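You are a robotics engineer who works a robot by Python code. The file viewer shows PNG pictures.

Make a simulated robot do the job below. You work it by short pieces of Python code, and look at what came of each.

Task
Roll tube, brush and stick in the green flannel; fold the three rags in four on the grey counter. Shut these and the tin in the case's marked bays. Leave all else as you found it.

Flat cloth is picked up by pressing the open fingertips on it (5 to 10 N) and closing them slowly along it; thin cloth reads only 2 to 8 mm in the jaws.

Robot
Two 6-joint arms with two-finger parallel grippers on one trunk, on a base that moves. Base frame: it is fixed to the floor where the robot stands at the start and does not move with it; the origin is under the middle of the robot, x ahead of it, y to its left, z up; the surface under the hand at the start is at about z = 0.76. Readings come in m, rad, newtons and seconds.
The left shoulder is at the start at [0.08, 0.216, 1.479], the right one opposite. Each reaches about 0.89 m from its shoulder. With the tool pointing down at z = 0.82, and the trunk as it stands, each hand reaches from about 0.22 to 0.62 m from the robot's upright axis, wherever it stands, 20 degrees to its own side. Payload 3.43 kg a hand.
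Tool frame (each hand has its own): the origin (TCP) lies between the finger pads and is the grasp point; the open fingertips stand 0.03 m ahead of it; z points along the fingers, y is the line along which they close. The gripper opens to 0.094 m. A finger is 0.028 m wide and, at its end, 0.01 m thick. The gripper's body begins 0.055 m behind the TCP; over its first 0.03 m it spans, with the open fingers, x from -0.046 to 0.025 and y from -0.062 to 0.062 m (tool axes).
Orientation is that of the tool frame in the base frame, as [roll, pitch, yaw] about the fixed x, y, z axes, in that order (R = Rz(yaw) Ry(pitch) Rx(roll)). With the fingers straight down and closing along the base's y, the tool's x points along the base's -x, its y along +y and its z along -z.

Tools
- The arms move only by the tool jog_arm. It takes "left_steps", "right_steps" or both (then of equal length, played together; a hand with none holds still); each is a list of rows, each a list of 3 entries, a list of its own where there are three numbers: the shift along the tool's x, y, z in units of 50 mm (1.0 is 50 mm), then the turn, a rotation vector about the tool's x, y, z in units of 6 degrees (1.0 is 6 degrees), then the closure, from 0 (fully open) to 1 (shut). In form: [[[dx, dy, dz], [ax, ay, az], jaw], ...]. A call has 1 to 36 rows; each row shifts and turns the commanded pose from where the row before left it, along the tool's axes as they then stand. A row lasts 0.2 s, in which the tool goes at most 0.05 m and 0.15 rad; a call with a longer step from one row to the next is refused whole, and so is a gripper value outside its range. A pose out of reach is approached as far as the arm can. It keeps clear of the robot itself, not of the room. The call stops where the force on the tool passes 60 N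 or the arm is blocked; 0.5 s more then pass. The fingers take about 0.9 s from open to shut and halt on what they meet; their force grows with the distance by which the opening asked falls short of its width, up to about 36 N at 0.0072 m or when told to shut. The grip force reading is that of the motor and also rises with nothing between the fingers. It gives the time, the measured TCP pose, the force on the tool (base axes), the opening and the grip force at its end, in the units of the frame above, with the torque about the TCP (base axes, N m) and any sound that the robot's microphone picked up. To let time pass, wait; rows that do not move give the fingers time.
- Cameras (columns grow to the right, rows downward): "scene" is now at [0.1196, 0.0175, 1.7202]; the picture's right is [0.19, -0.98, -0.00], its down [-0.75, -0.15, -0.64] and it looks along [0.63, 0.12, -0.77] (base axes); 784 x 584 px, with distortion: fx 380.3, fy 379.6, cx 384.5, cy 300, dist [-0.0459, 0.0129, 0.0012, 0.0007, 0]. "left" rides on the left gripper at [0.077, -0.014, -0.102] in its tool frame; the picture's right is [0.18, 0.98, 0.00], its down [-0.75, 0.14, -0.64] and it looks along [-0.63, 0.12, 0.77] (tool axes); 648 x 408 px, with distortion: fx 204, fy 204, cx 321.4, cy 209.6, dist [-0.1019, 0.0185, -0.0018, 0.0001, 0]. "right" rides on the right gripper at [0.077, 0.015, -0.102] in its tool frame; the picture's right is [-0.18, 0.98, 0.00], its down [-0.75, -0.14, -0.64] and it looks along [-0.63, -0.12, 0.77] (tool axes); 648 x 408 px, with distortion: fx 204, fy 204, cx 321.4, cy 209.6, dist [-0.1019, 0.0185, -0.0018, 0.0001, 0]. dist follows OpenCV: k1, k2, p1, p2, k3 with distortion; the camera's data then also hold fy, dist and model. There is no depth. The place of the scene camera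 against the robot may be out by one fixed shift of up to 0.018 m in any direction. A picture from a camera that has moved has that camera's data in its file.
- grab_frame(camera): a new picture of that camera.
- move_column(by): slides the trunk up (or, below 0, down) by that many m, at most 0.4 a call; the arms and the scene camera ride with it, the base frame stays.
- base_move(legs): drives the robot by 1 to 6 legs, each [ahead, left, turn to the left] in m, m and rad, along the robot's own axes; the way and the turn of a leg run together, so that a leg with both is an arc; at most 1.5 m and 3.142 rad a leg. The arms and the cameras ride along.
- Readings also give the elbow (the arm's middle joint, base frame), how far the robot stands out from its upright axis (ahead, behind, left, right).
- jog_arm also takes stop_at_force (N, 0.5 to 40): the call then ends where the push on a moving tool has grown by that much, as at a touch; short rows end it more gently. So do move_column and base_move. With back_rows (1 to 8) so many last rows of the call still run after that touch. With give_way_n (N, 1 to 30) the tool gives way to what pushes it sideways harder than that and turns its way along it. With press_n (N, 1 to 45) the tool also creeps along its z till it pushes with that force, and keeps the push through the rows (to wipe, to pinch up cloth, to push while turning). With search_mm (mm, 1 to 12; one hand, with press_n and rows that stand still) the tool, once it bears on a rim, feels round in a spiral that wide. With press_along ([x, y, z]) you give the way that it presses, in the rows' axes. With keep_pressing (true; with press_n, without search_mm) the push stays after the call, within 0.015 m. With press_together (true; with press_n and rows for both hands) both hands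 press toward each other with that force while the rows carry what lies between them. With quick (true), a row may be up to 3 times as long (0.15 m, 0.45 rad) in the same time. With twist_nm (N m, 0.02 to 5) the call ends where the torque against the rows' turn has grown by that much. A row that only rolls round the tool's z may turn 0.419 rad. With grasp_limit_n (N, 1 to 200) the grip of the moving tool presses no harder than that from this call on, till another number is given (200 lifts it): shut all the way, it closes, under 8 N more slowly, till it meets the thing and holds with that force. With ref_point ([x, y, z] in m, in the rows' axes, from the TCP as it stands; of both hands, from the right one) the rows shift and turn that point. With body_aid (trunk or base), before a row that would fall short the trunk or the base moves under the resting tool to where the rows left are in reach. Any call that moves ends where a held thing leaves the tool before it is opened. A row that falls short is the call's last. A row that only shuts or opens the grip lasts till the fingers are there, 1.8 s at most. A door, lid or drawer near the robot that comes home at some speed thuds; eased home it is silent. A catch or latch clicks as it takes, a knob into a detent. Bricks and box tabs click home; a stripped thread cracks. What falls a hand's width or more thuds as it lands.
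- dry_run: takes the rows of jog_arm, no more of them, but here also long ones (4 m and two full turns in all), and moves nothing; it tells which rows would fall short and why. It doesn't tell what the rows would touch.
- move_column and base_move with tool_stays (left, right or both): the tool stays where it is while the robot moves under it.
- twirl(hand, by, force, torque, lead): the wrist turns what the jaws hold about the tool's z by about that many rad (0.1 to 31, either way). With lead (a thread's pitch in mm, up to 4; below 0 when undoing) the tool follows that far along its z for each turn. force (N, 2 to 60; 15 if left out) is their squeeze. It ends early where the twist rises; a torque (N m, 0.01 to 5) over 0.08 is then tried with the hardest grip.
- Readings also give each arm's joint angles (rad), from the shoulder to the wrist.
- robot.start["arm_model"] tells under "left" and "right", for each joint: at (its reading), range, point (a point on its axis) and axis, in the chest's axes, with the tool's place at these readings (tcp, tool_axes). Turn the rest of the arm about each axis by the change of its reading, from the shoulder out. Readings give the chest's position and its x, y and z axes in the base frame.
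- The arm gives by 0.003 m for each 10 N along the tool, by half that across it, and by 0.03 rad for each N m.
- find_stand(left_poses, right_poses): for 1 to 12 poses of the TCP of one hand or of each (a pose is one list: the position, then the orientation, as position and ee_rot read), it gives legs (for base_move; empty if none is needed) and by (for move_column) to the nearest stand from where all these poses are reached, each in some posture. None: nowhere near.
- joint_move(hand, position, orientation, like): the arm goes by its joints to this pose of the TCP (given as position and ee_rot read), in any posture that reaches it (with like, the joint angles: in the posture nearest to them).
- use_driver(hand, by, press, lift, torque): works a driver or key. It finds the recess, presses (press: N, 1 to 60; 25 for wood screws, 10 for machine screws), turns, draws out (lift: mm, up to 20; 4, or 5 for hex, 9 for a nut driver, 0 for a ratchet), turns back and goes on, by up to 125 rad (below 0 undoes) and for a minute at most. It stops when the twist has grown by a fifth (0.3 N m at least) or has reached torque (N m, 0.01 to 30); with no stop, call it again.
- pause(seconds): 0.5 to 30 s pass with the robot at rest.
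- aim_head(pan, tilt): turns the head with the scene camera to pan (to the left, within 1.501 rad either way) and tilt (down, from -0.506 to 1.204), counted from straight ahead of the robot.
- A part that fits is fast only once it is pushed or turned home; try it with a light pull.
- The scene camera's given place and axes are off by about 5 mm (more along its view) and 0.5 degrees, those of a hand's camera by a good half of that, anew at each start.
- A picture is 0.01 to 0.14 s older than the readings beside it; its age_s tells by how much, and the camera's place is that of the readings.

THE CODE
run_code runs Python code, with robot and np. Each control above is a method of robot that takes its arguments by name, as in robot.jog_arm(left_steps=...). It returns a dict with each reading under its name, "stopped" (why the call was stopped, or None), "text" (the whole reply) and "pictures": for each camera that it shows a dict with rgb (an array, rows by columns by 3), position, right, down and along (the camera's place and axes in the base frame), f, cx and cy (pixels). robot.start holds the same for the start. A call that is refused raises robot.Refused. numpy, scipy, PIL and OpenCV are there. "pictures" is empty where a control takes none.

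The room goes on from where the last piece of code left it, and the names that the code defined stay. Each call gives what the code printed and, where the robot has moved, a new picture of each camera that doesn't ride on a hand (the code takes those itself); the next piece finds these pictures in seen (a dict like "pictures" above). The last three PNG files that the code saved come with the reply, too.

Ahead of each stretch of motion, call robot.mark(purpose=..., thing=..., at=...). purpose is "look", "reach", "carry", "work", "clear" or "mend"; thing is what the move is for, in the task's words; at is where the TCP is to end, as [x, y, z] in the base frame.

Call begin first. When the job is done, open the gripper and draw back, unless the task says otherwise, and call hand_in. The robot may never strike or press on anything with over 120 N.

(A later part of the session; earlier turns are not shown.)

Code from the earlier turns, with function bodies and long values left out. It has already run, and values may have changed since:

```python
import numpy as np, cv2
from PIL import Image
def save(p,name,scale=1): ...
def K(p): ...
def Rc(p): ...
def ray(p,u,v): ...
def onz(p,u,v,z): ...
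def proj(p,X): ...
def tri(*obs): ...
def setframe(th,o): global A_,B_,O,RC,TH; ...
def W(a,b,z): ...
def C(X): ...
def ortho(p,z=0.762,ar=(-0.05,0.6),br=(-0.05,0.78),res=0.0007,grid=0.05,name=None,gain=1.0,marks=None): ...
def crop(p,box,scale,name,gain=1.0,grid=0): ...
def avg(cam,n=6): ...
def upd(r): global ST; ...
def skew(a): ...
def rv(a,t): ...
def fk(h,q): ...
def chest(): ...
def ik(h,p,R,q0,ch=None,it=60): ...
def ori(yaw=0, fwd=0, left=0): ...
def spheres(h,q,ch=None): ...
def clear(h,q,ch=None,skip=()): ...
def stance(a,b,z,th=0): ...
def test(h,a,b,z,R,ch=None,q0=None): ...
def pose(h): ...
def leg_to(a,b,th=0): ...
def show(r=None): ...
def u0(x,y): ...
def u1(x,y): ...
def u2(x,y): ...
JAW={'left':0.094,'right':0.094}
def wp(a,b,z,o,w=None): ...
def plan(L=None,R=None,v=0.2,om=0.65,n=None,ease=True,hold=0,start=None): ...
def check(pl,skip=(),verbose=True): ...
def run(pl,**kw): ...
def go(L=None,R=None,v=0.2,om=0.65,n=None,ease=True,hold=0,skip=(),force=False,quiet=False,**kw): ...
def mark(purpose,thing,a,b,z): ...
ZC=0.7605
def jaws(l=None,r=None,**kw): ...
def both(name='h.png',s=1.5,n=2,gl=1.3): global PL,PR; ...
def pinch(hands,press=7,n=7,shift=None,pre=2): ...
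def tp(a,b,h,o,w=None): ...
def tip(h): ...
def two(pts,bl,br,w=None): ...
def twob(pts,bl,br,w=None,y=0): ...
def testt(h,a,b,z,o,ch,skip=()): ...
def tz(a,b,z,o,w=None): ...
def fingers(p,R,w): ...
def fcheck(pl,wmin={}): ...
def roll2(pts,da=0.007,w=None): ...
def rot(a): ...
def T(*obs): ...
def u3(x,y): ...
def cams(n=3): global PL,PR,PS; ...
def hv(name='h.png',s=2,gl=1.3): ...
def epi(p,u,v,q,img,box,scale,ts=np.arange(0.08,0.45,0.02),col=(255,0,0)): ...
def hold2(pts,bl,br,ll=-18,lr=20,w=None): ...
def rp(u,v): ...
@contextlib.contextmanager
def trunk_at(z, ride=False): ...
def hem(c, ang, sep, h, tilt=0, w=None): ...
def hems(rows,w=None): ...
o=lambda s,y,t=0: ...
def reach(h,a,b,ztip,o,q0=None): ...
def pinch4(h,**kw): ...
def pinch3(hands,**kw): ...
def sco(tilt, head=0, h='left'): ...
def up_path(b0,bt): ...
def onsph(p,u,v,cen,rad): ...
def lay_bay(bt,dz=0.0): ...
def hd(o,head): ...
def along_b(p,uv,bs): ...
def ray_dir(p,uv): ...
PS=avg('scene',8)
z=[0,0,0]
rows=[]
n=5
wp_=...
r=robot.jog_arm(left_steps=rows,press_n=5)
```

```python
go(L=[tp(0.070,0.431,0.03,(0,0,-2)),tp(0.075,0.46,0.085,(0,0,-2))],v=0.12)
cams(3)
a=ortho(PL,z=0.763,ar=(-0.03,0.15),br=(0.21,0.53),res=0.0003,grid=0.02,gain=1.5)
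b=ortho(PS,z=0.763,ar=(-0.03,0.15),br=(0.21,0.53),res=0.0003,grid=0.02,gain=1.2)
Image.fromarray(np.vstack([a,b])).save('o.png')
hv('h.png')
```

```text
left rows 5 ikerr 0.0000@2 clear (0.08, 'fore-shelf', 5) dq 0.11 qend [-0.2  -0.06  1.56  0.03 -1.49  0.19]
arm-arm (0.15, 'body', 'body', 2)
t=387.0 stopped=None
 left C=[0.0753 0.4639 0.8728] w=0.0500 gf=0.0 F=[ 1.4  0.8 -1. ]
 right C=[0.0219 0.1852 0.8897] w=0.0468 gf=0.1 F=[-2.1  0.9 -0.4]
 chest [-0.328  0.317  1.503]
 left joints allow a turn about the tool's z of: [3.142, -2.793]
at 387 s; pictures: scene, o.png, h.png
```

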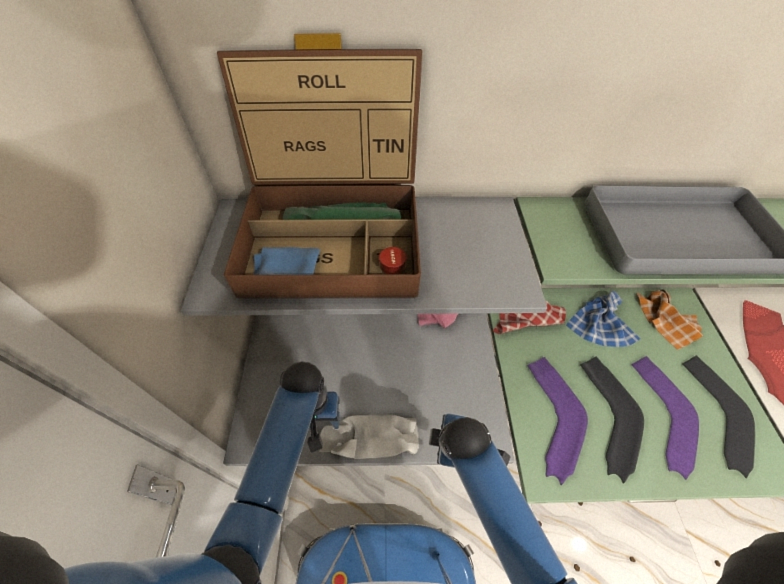

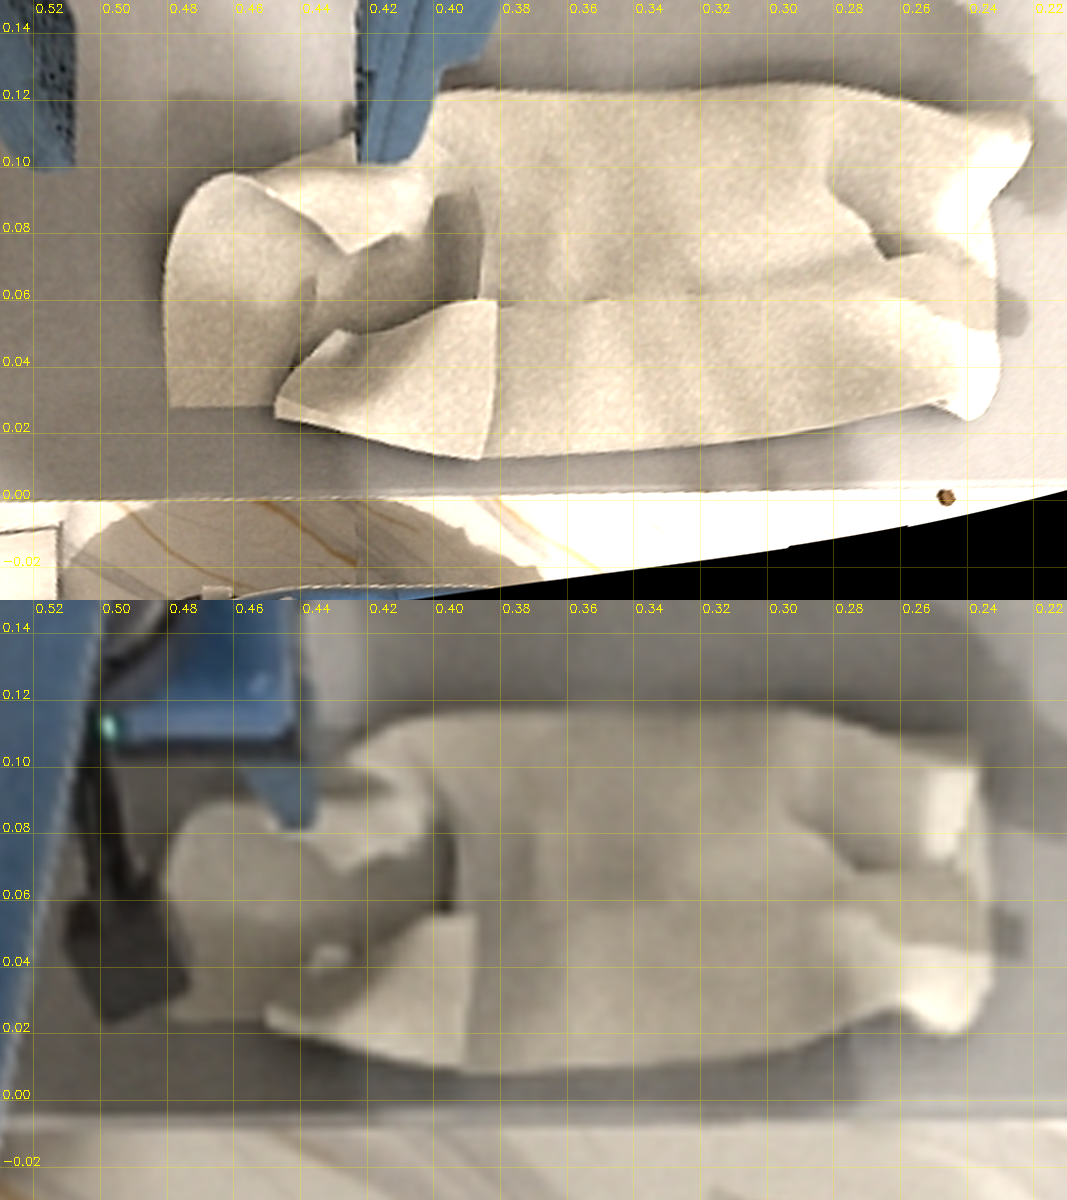

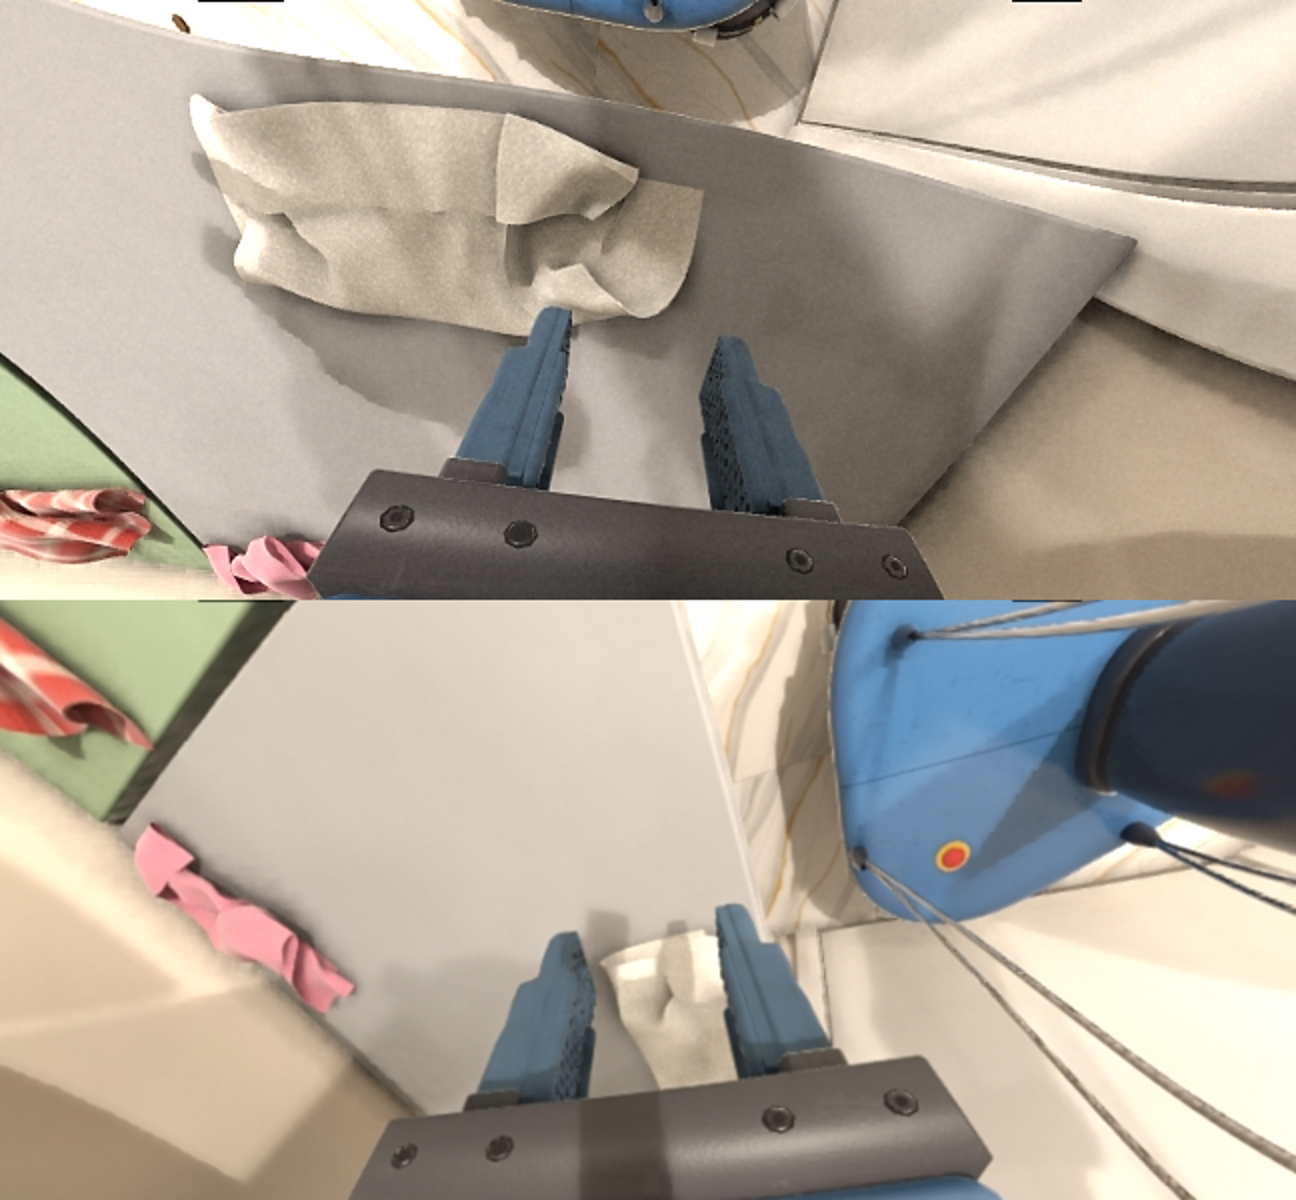

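```python
mark('reach','white rag',0.066,0.255,ZC+0.033)
go(R=[tp(0.045,0.21,0.08,(40,7,2),0.047),tp(0.066,0.248,0.05,(0,0,3),0.05)],v=0.15,om=0.7)
cams(3)
a=ortho(PR,z=0.763,ar=(-0.02,0.15),br=(0.19,0.40),res=0.00025,grid=0.02,gain=0.85)
b=crop(PR,(240,60,440,230),4,None,gain=0.85,grid=20)
Image.fromarray(a).save('o.png'); Image.fromarray(b).save('z.png')
crop(PL,(80,35,230,185),6,'l.png',gain=1.2,grid=20)
```

```text
right rows 12 ikerr 0.0001@12 clear (0.099, 'fore-shelf', 12) dq 0.14 qend [-0.4  -0.    1.39  0.05 -1.36  0.4 ]
arm-arm (0.094, 'body', 'body', 12)
t=389.9 stopped=None
 left C=[0.0754 0.4634 0.8725] w=0.0500 gf=0.1 F=[ 1.4  0.7 -0.9]
 right C=[0.0659 0.2462 0.8409] w=0.0498 gf=0.0 F=[-2.8 -1.9 -3.3]
 chest [-0.328  0.316  1.503]
 right joints allow a turn about the tool's z of: [2.618, -3.316]
at 390 s; pictures: scene, o.png, z.png, l.png
```

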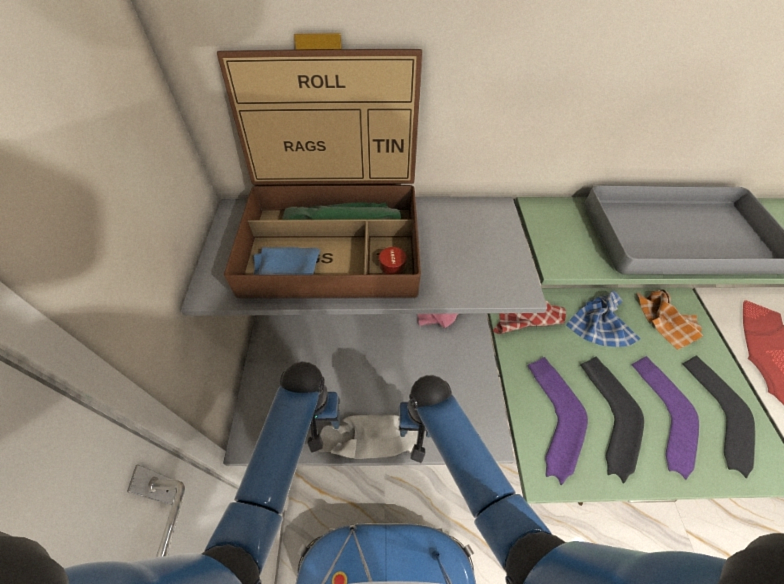

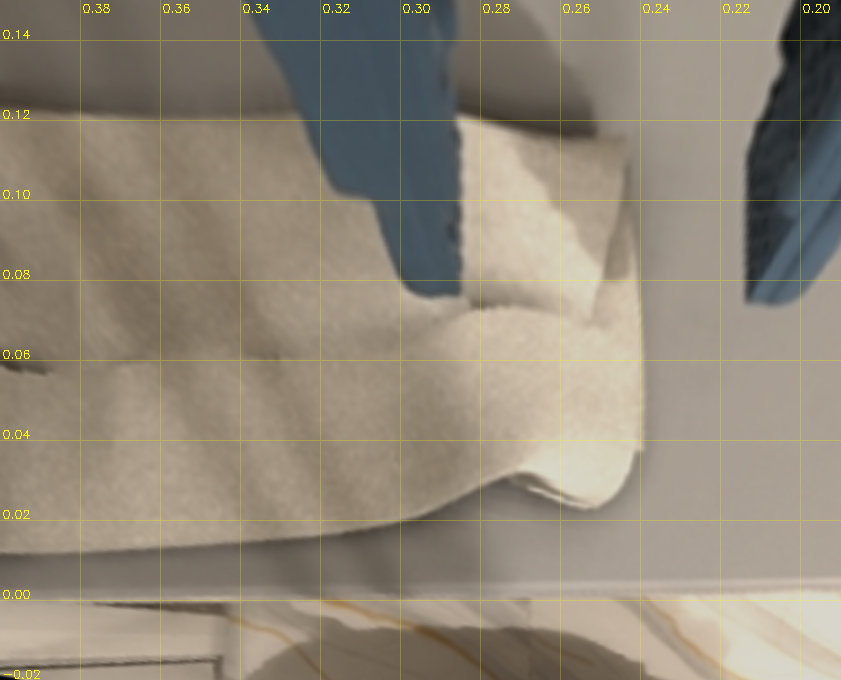

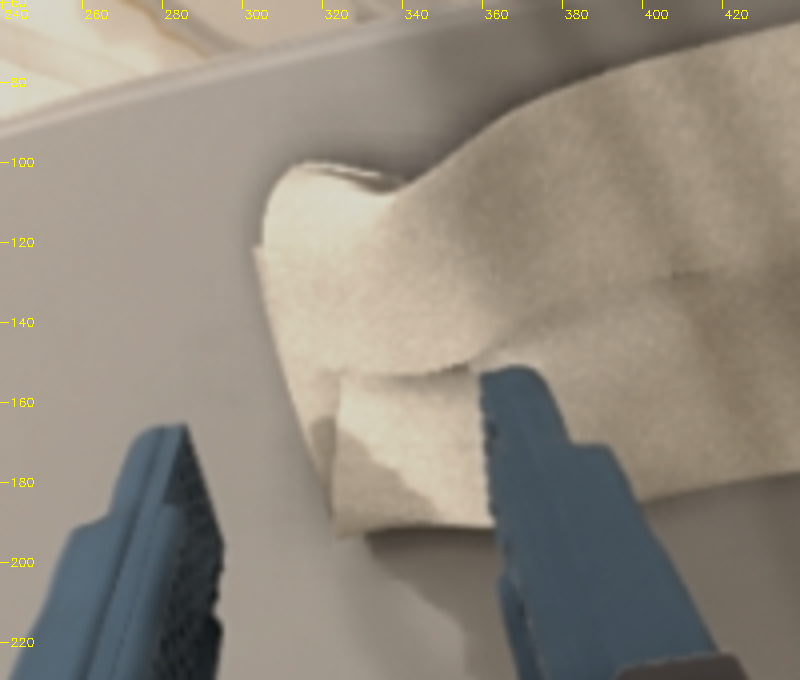

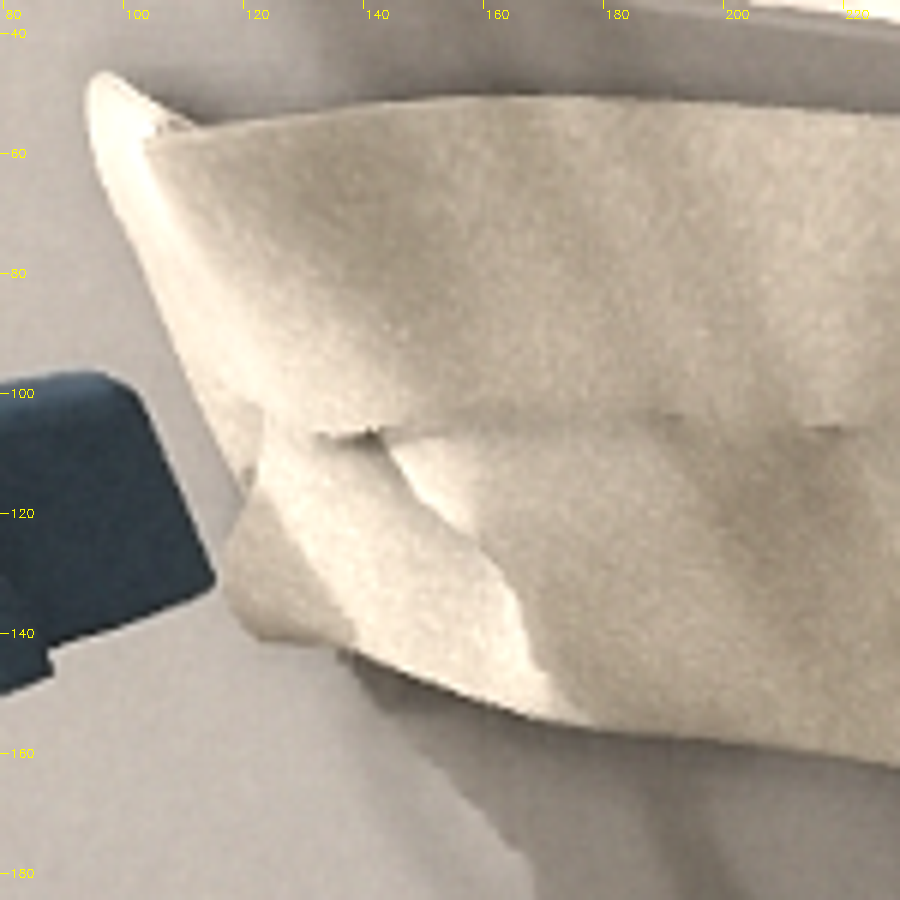

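```python
go(R=[tp(0.073,0.259,0.02,(0,0,3),0.052),tp(0.074,0.2615,0.0025,(0,0,3),0.052)],v=0.1)
z=[0,0,0]
r=robot.jog_arm(right_steps=[[z,z,1-0.052/0.094]]*3,press_n=7); upd(r); show(r)
print(tip('right'), r['right_ft_torque'])
cams(2)
crop(PR,(240,60,440,230),5,'z.png',gain=0.85,grid=20)
```

```text
right rows 4 ikerr 0.0000@2 clear (0.084, 'body-counter', 4) dq 0.11 qend [-0.43  0.09  1.11  0.05 -1.18  0.41]
arm-arm (0.087, 'body', 'body', 2)
t=391.3 stopped=None
 left C=[0.0753 0.4635 0.8725] w=0.0500 gf=0.0 F=[ 1.4  0.8 -0.9]
 right C=[0.0745 0.2601 0.793 ] w=0.0528 gf=0.0 F=[-0.9  0.6 -2.6]
 chest [-0.328  0.316  1.503]
 right joints allow a turn about the tool's z of: [2.443, -3.316]
t=392.3 stopped=None
 left C=[0.0747 0.4636 0.8726] w=0.0500 gf=0.1 F=[ 0.8  0.4 -0.7]
 right C=[0.0737 0.2603 0.7915] w=0.0527 gf=0.1 F=[-5.1  0.3 10.3]
 chest [-0.329  0.317  1.503]
 right joints allow a turn about the tool's z of: [2.443, -3.316]
[0.0737 0.2615 0.001 ] [-0.34, -0.06, 0.08]
at 392 s; pictures: scene, z.png
```

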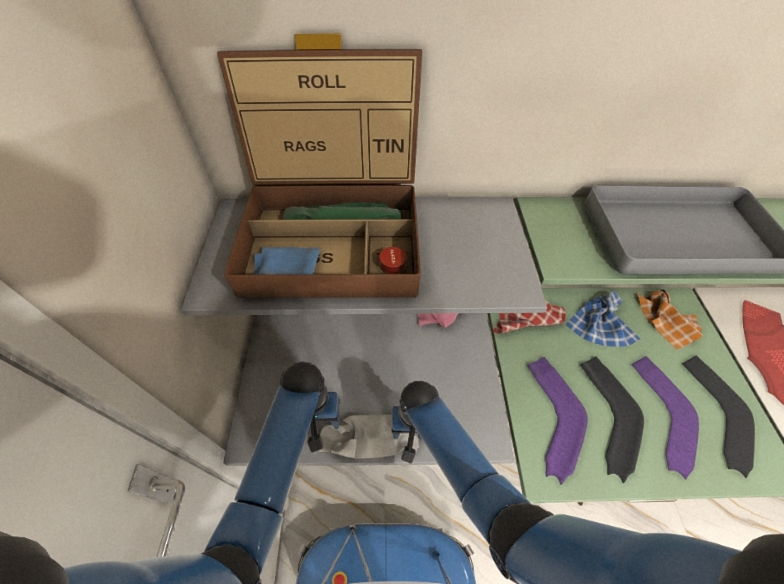

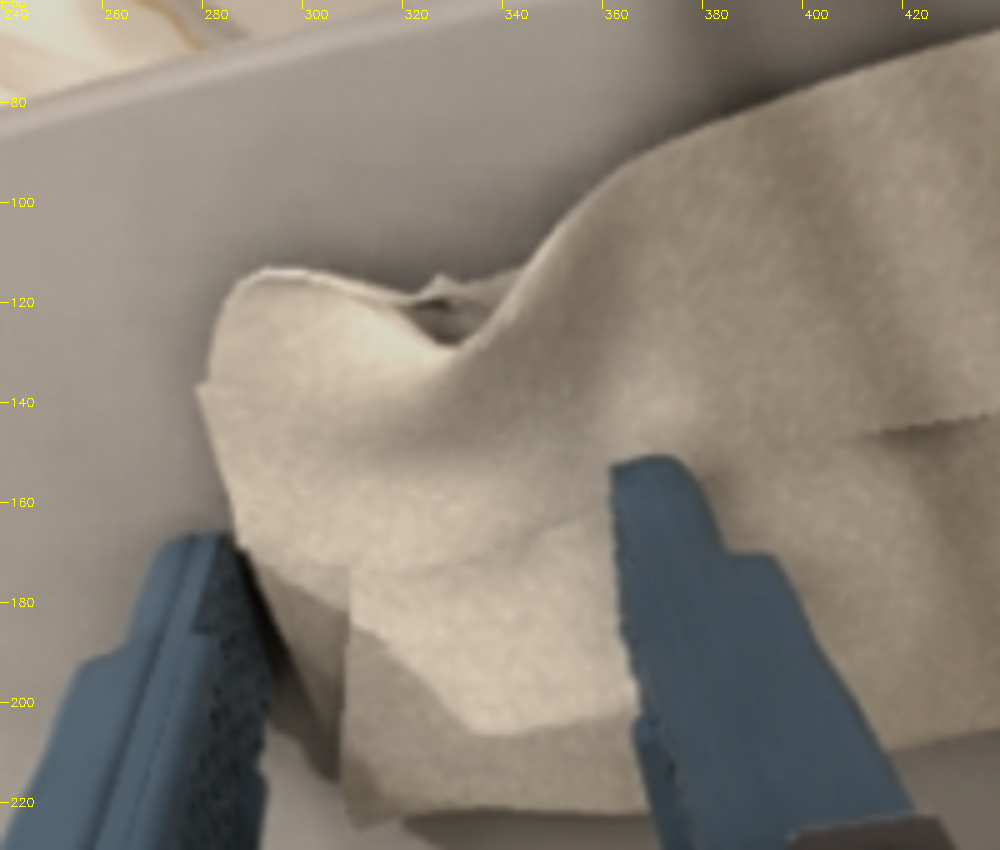

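```python
mark('work','white rag',0.074,0.286,ZC+0.031)
r=pinch4('right',press=7,n=6,pre=0,wend=0.016,dy=0.5)
cams(2)
a=crop(PR,(240,60,440,230),5,'z.png',gain=0.85,grid=20)
crop(PL,(100,35,300,185),5,'l.png',gain=1.2,grid=20)
print(tip('right'))
```

```text
t=394.4 stopped=None
 left C=[0.075  0.4633 0.8728] w=0.0500 gf=0.2 F=[ 0.8  0.4 -0.8]
 right C=[0.0743 0.2847 0.792 ] w=0.0096 gf=36.1 F=[-1.9 -1.3  6. ]
 chest [-0.328  0.316  1.503]
 right joints allow a turn about the tool's z of: [2.443, -3.491]
[0.0743 0.2864 0.0015]
at 394 s; pictures: scene, z.png, l.png
```

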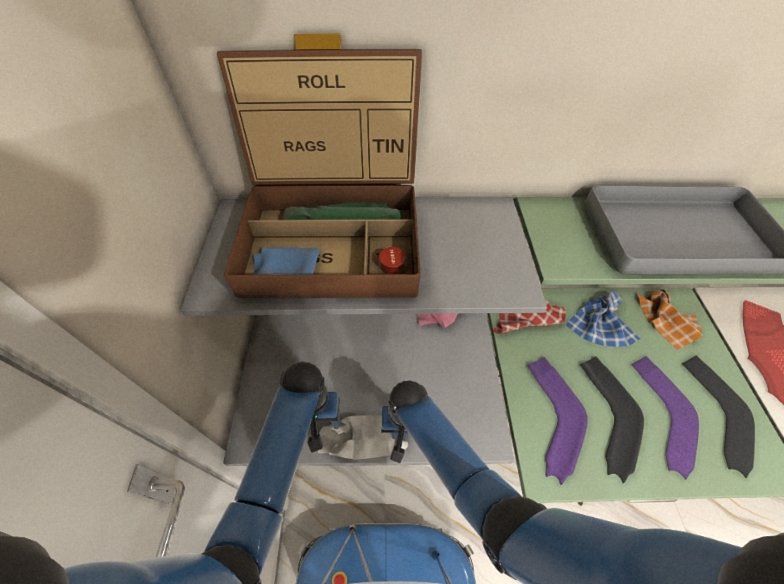

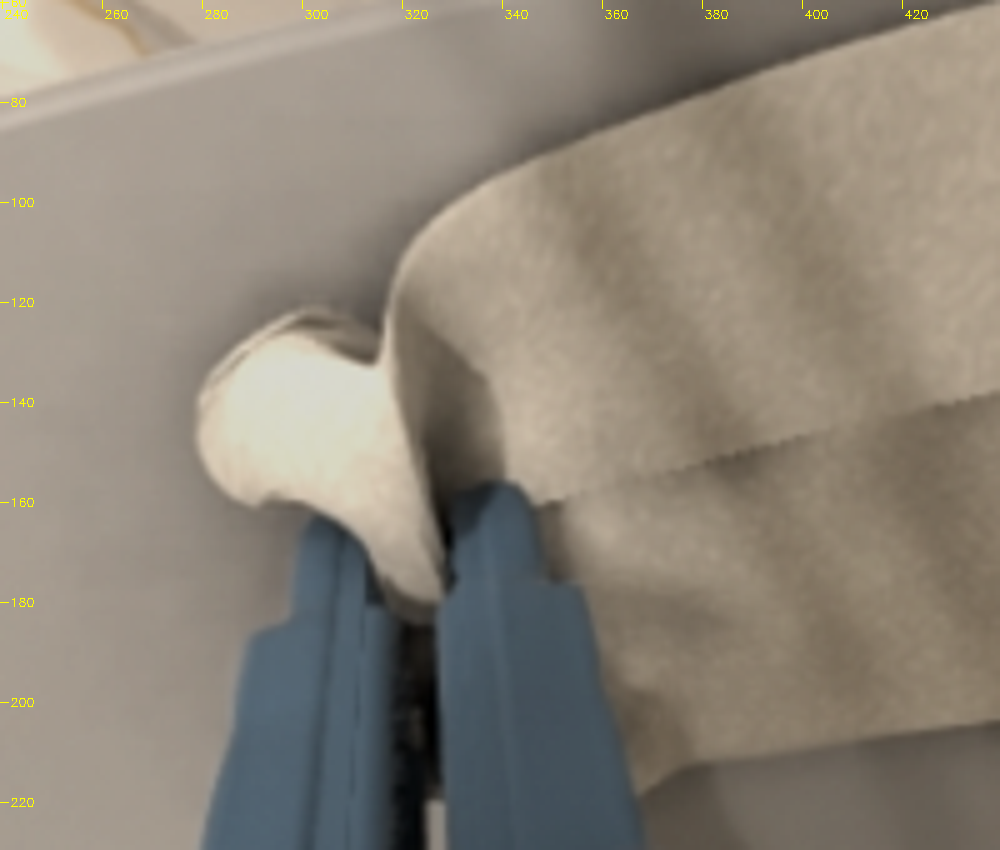

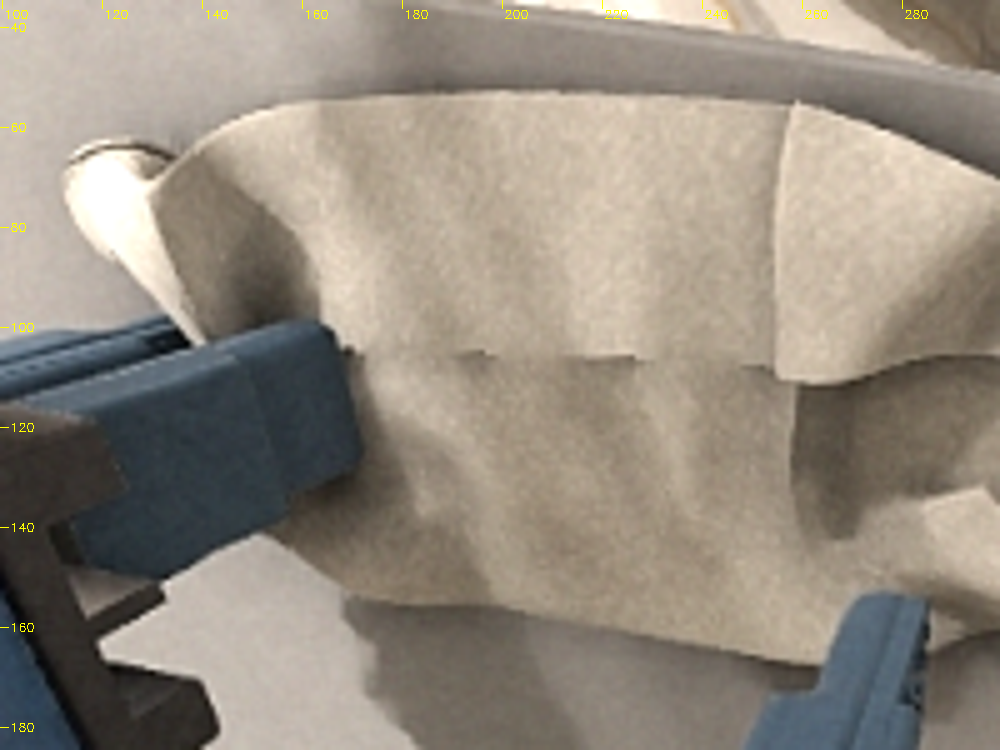

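```python
mark('work','white rag',0.04,0.37,ZC+0.26)
R=[tp(0.072,0.29,0.03,(0,0,2)),tp(0.06,0.32,0.12,(0,3,0)),tp(0.04,0.37,0.23,(0,8,0))]
L=[tp(0.065,0.49,0.09,(-20,3,0),0.05),tp(0.04,0.53,0.10,(-55,10,0),0.06),tp(0.02,0.54,0.11,(-85,15,0),0.07)]
go(L=L,R=R,v=0.15,om=0.7)
cams(3)
hv('h.png')
crop(PS,(260,330,480,490),5,'s.png',gain=1.2)
```

```text
left rows 13 ikerr 0.0001@13 clear (0.024, 'cam-handle', 12) dq 0.16 qend [ 0.04 -0.4   1.9   0.01 -1.24 -1.52]
right rows 13 ikerr 0.0000@1 clear (0.083, 'body-counter', 0) dq 0.08 qend [-0.81  0.07  1.87 -0.1  -1.84  0.78]
arm-arm (0.07, 'body', 'body', 0)
t=397.8 stopped=None
 left C=[0.012  0.5396 0.8994] w=0.0710 gf=0.1 F=[1.8 1.3 0. ]
 right C=[0.035  0.3709 1.0173] w=0.0036 gf=13.7 F=[-2.5 -0.2 -2.3]
 chest [-0.328  0.317  1.503]
 left joints allow a turn about the tool's z of: [1.396, -4.538]
 right joints allow a turn about the tool's z of: [2.094, -3.665]
at 398 s; pictures: scene, h.png, s.png
```

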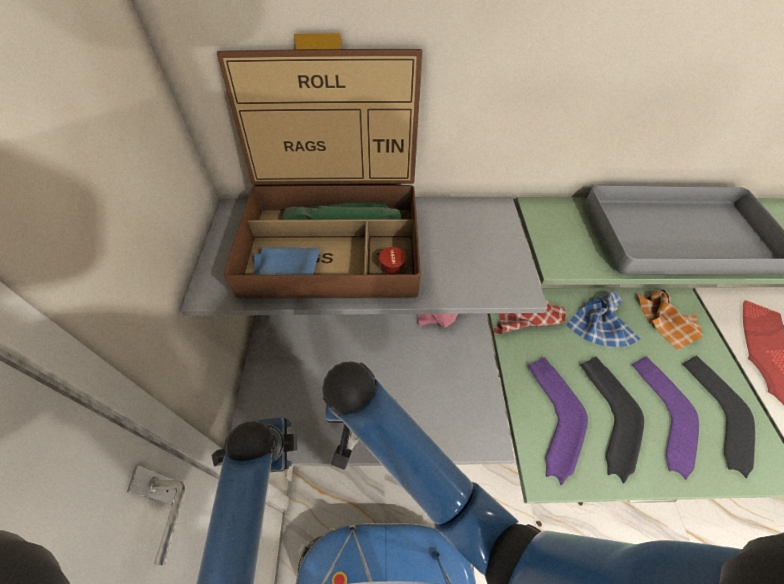

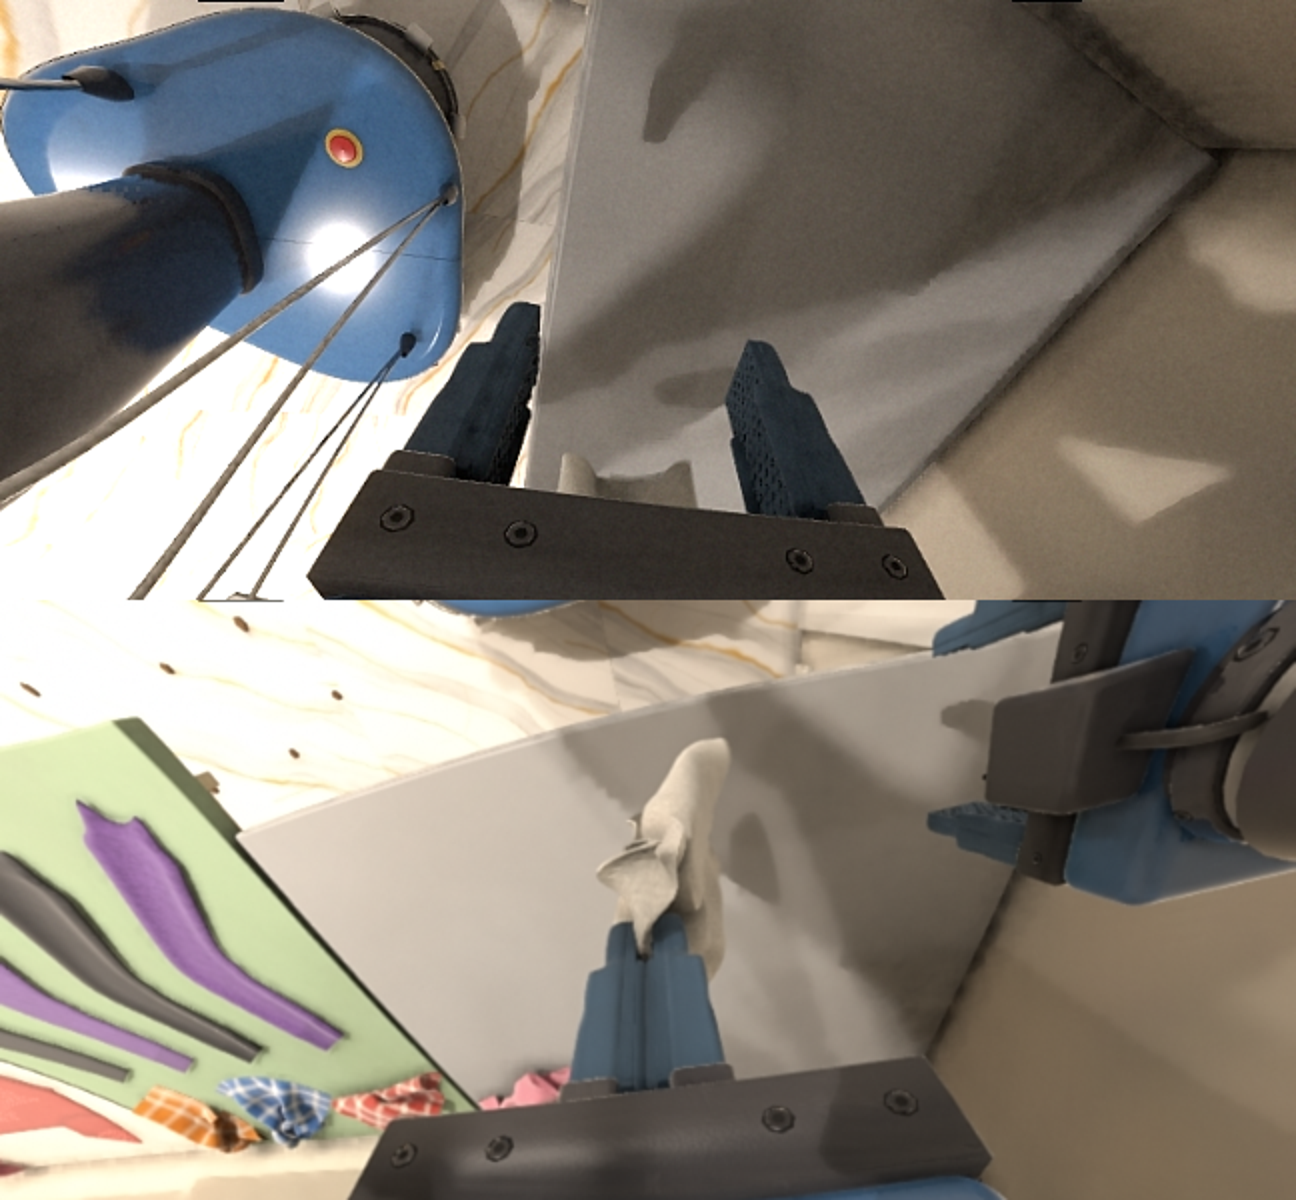

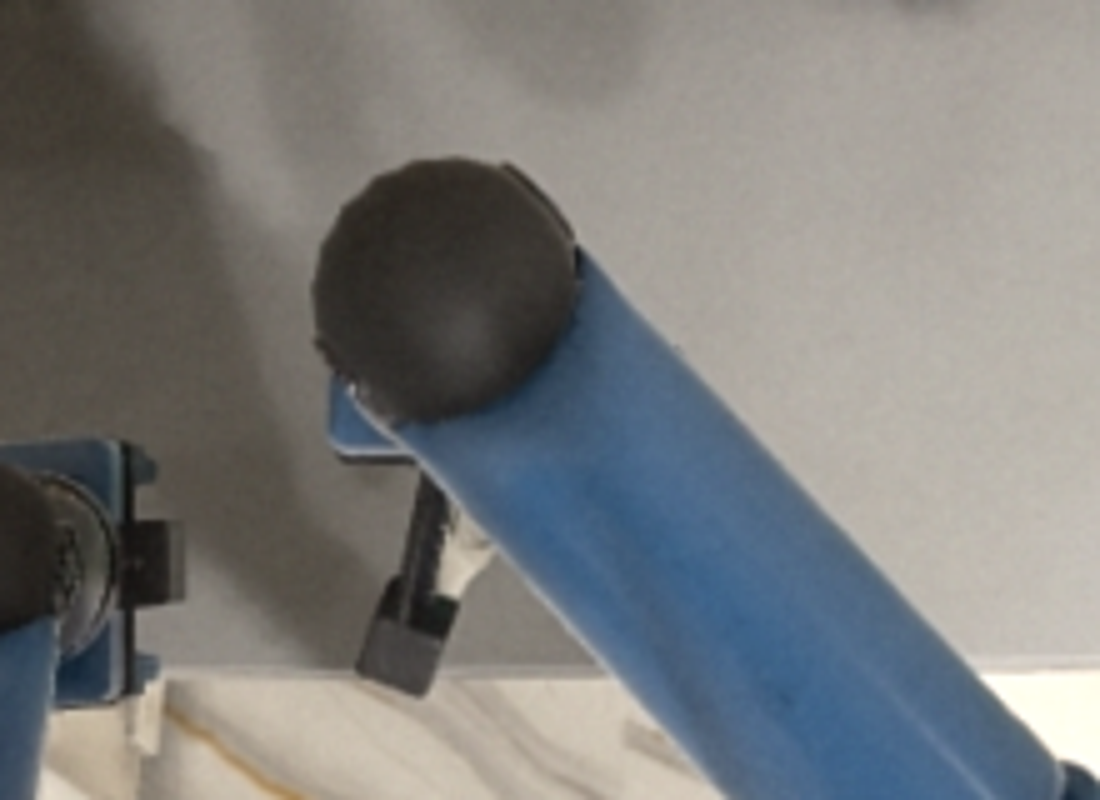

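```python
a=crop(PL,(250,190,400,290),6,None,gain=2.0,grid=20)
b=crop(PR,(270,50,420,200),6,None,gain=0.95,grid=20)
a=np.vstack([a,np.zeros((b.shape[0]-a.shape[0],a.shape[1],3),np.uint8)])
Image.fromarray(np.hstack([a,b])).save('z.png')
print(tip('right'), C(PL['position']), C(PR['position']))
for uv in [(283,228),(345,231),(300,238)]:
    print([ (C(along_b(PL,uv,[bb])[0]) if False else None) for bb in [0.37]])
    o,d=ray(PL,*uv); oc=C(o); dc=C(o+d)-oc
    for bb in (0.36,0.38,0.40):
        t=(bb-oc[1])/dc[1]; print(uv,bb,(oc+t*dc-[0,0,ZC]).round(3))
```

```text
[0.0392 0.3708 0.2271] [-0.03478943  0.61480831  0.9928    ] [-0.05498664  0.38596259  1.1071    ]
[None]
(283, 228) 0.36 [ 0.032  0.36  -0.005]
(283, 228) 0.38 [0.027 0.38  0.013]
(283, 228) 0.4 [0.022 0.4   0.032]
[None]
(345, 231) 0.36 [0.149 0.36  0.002]
(345, 231) 0.38 [0.135 0.38  0.02 ]
(345, 231) 0.4 [0.12  0.4   0.038]
[None]
(300, 238) 0.36 [0.058 0.36  0.017]
(300, 238) 0.38 [0.051 0.38  0.034]
(300, 238) 0.4 [0.044 0.4   0.051]
at 398 s; pictures: z.png
```

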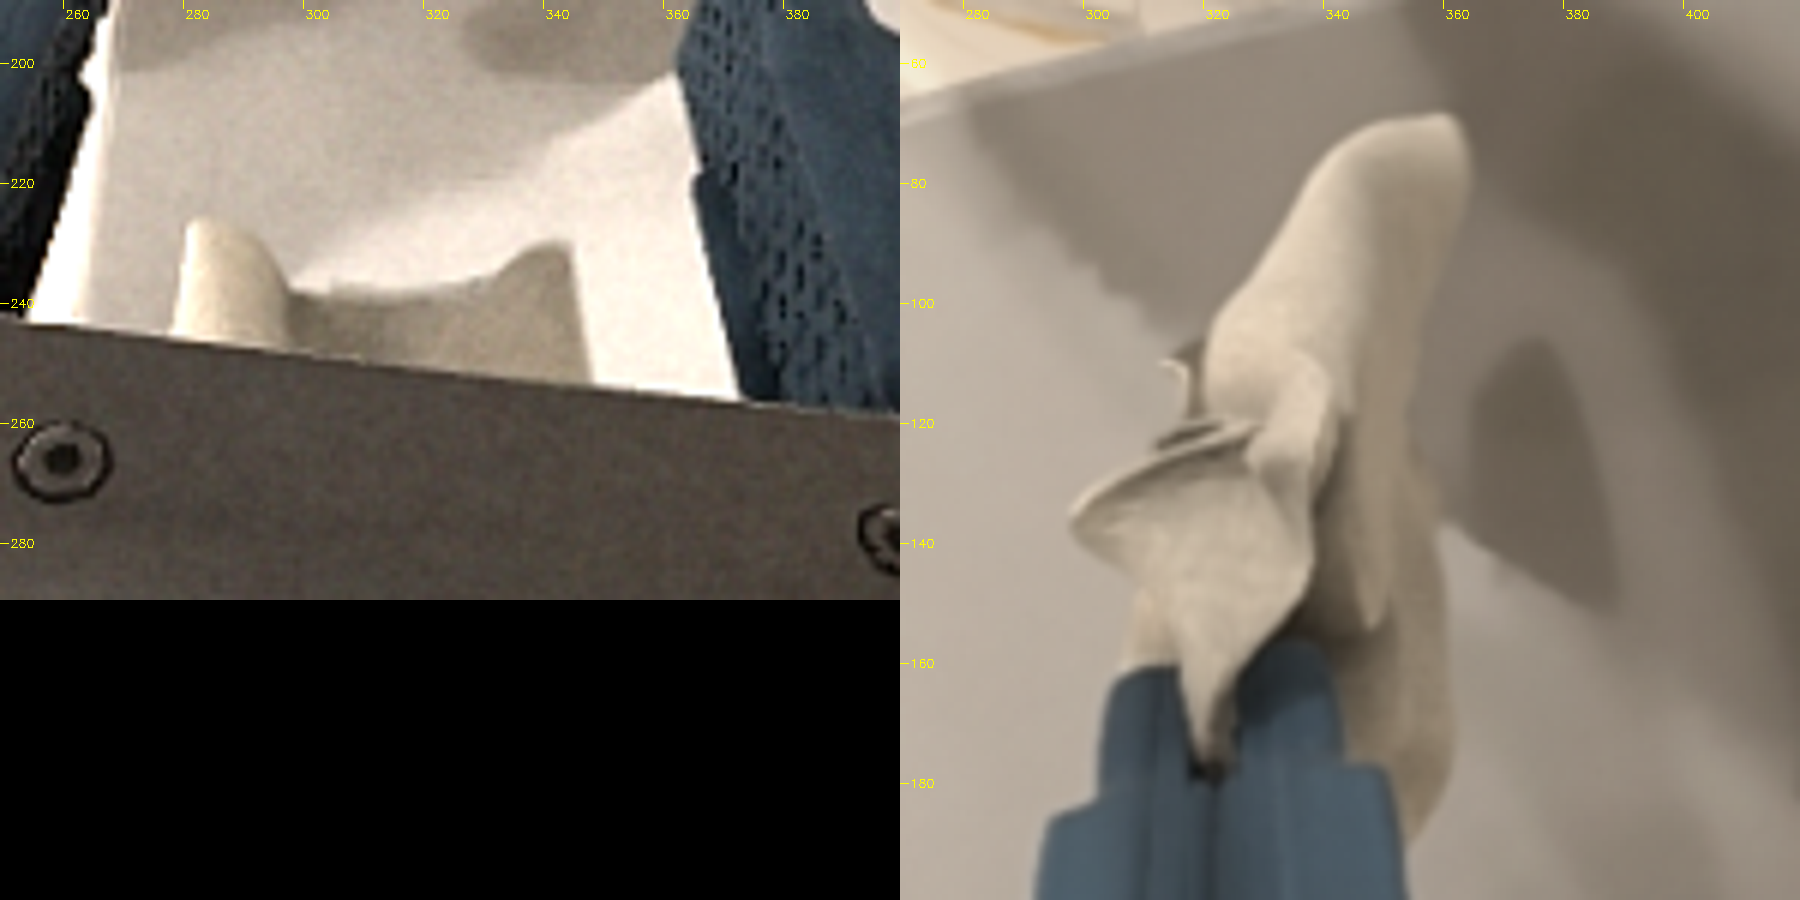

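```python
R=[tp(0.014,0.366,0.212,(0,3,8)),tp(0.014,0.335,0.165,(0,0,18)),tp(0.024,0.265,0.105,(0,0,24)),tp(0.033,0.205,0.058,(0,0,24)),tp(0.035,0.165,0.04,(0,0,18))]
mark('work','white rag',0.035,0.156,ZC+0.069)
go(R=R,v=0.12,om=0.5)
cams(3)
a=ortho(PS,z=0.763,ar=(-0.08,0.15),br=(0.1,0.46),res=0.0003,grid=0.02,gain=1.1,name='o.png')
hv('h.png')
```

```text
right rows 15 ikerr 0.0000@4 clear (0.105, 'body-counter', 15) dq 0.10 qend [ 0.03 -0.14  1.46  0.32 -1.34 -0.11]
arm-arm (0.069, 'fore', 'body', 0)
t=401.7 stopped=None
 left C=[0.0119 0.5396 0.8993] w=0.0710 gf=0.0 F=[1.2 1.4 0.3]
 right C=[0.0352 0.1551 0.829 ] w=0.0036 gf=14.2 F=[-2.7  0.  -2.5]
 chest [-0.328  0.316  1.503]
 right joints allow a turn about the tool's z of: [2.967, -2.793]
at 402 s; pictures: scene, o.png, h.png
```

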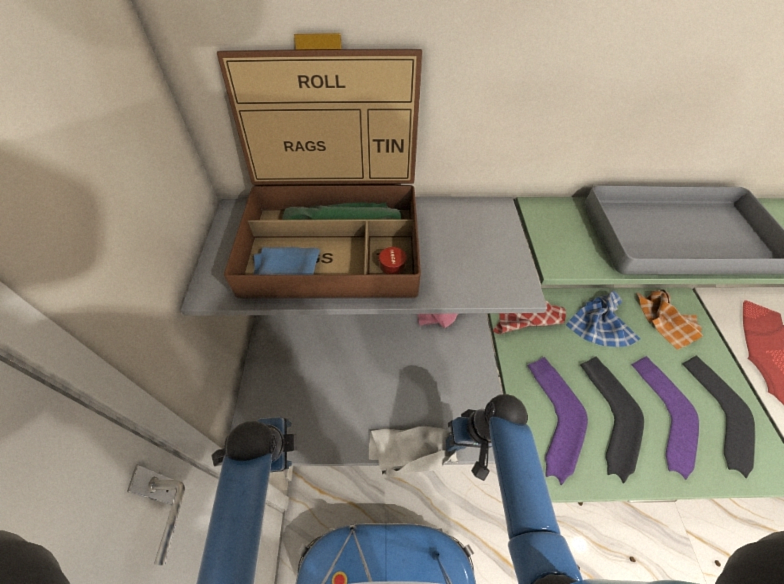

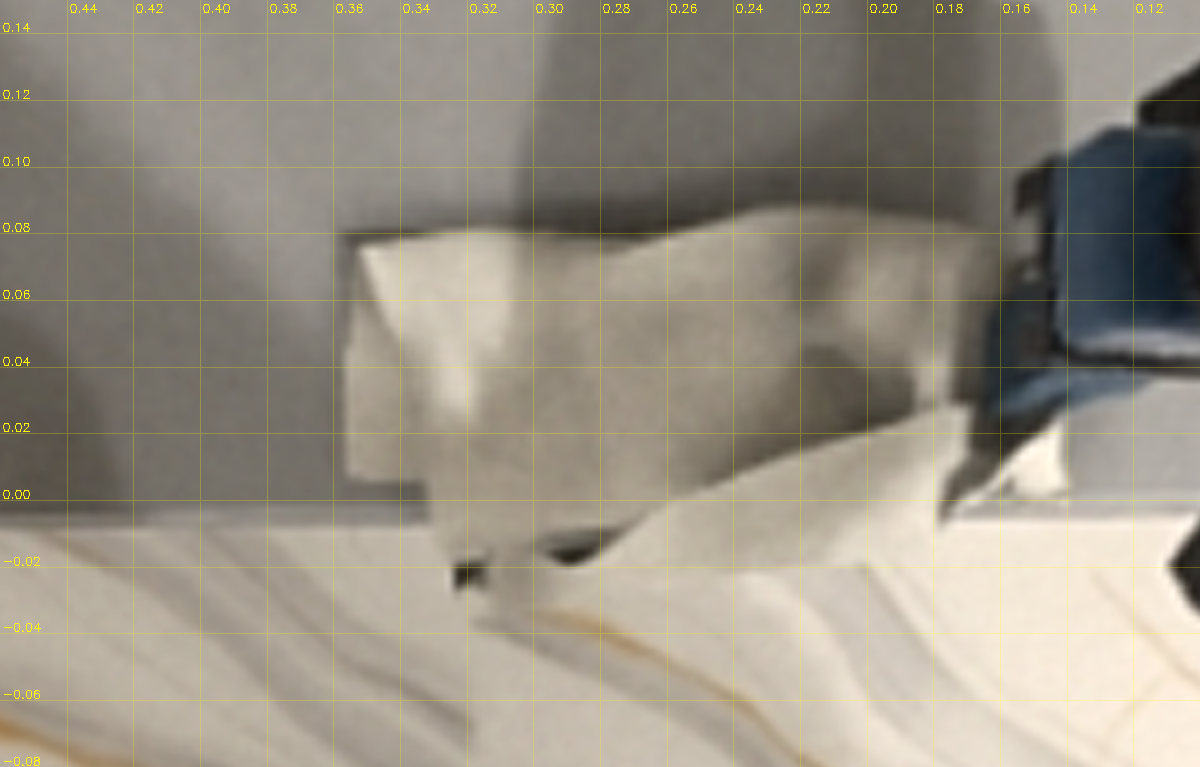

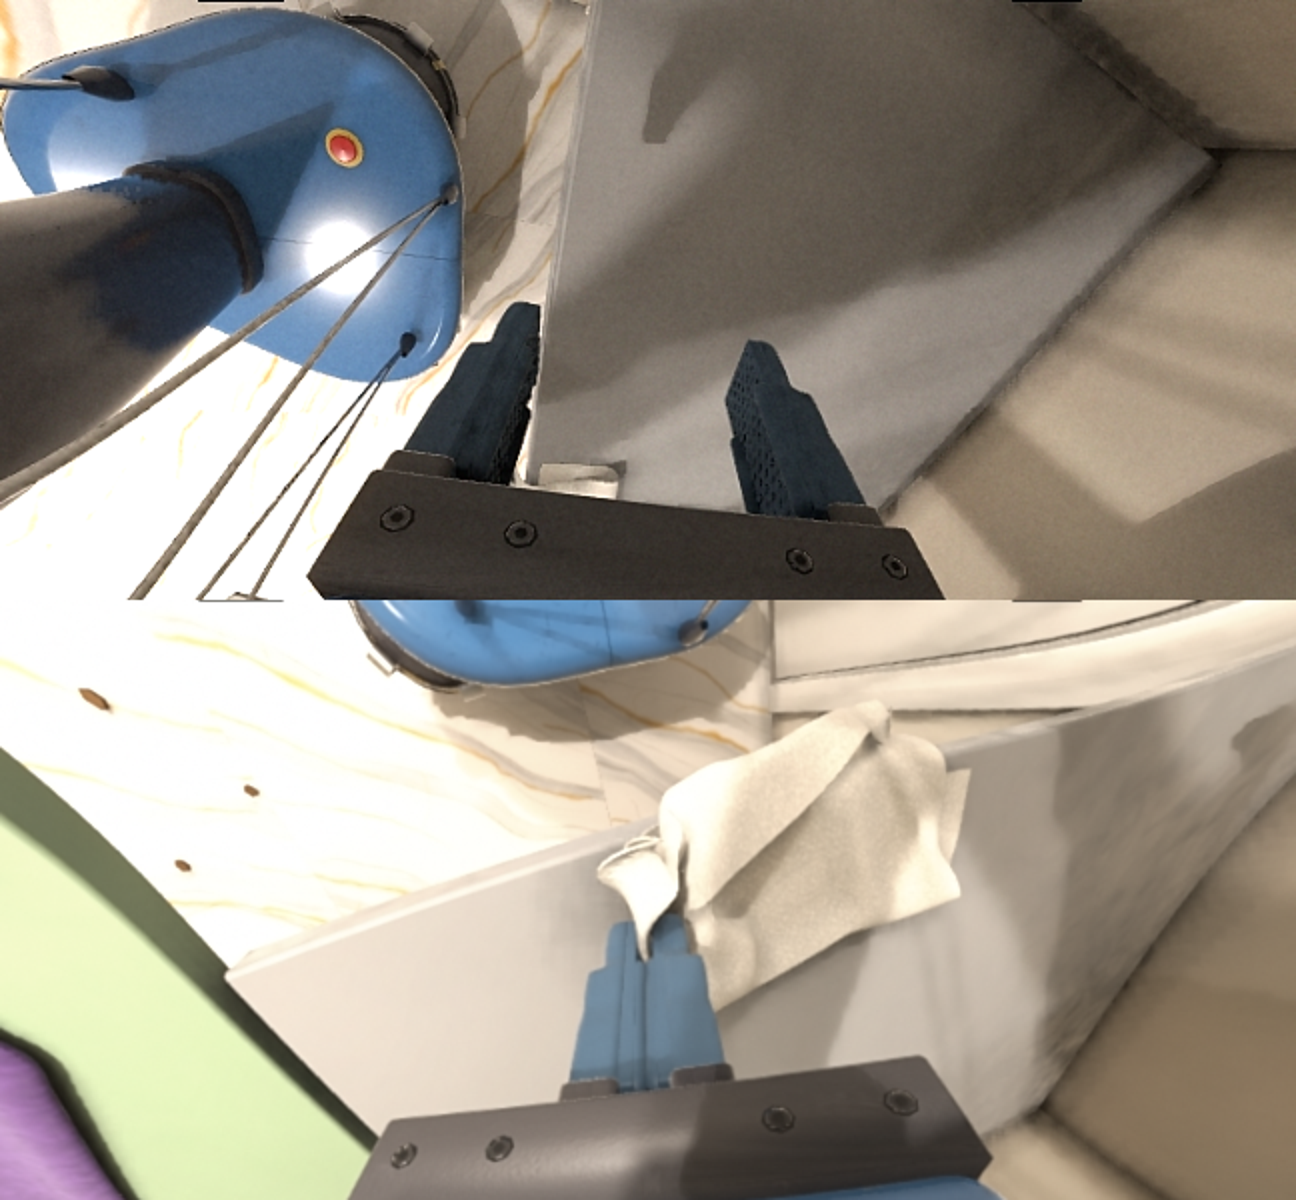

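```python
PS=avg('scene',8);PR=avg('right',4)
crop(PS,(350,405,490,500),8,'s.png',gain=1.1,grid=10)
crop(PR,(290,30,510,220),5,'z.png',gain=0.85,grid=20)
ortho(PR,z=0.763,ar=(-0.08,0.15),br=(0.1,0.46),res=0.0003,grid=0.02,gain=0.85,name='o.png')
```

```text
at 402 s; pictures: s.png, z.png, o.png
```

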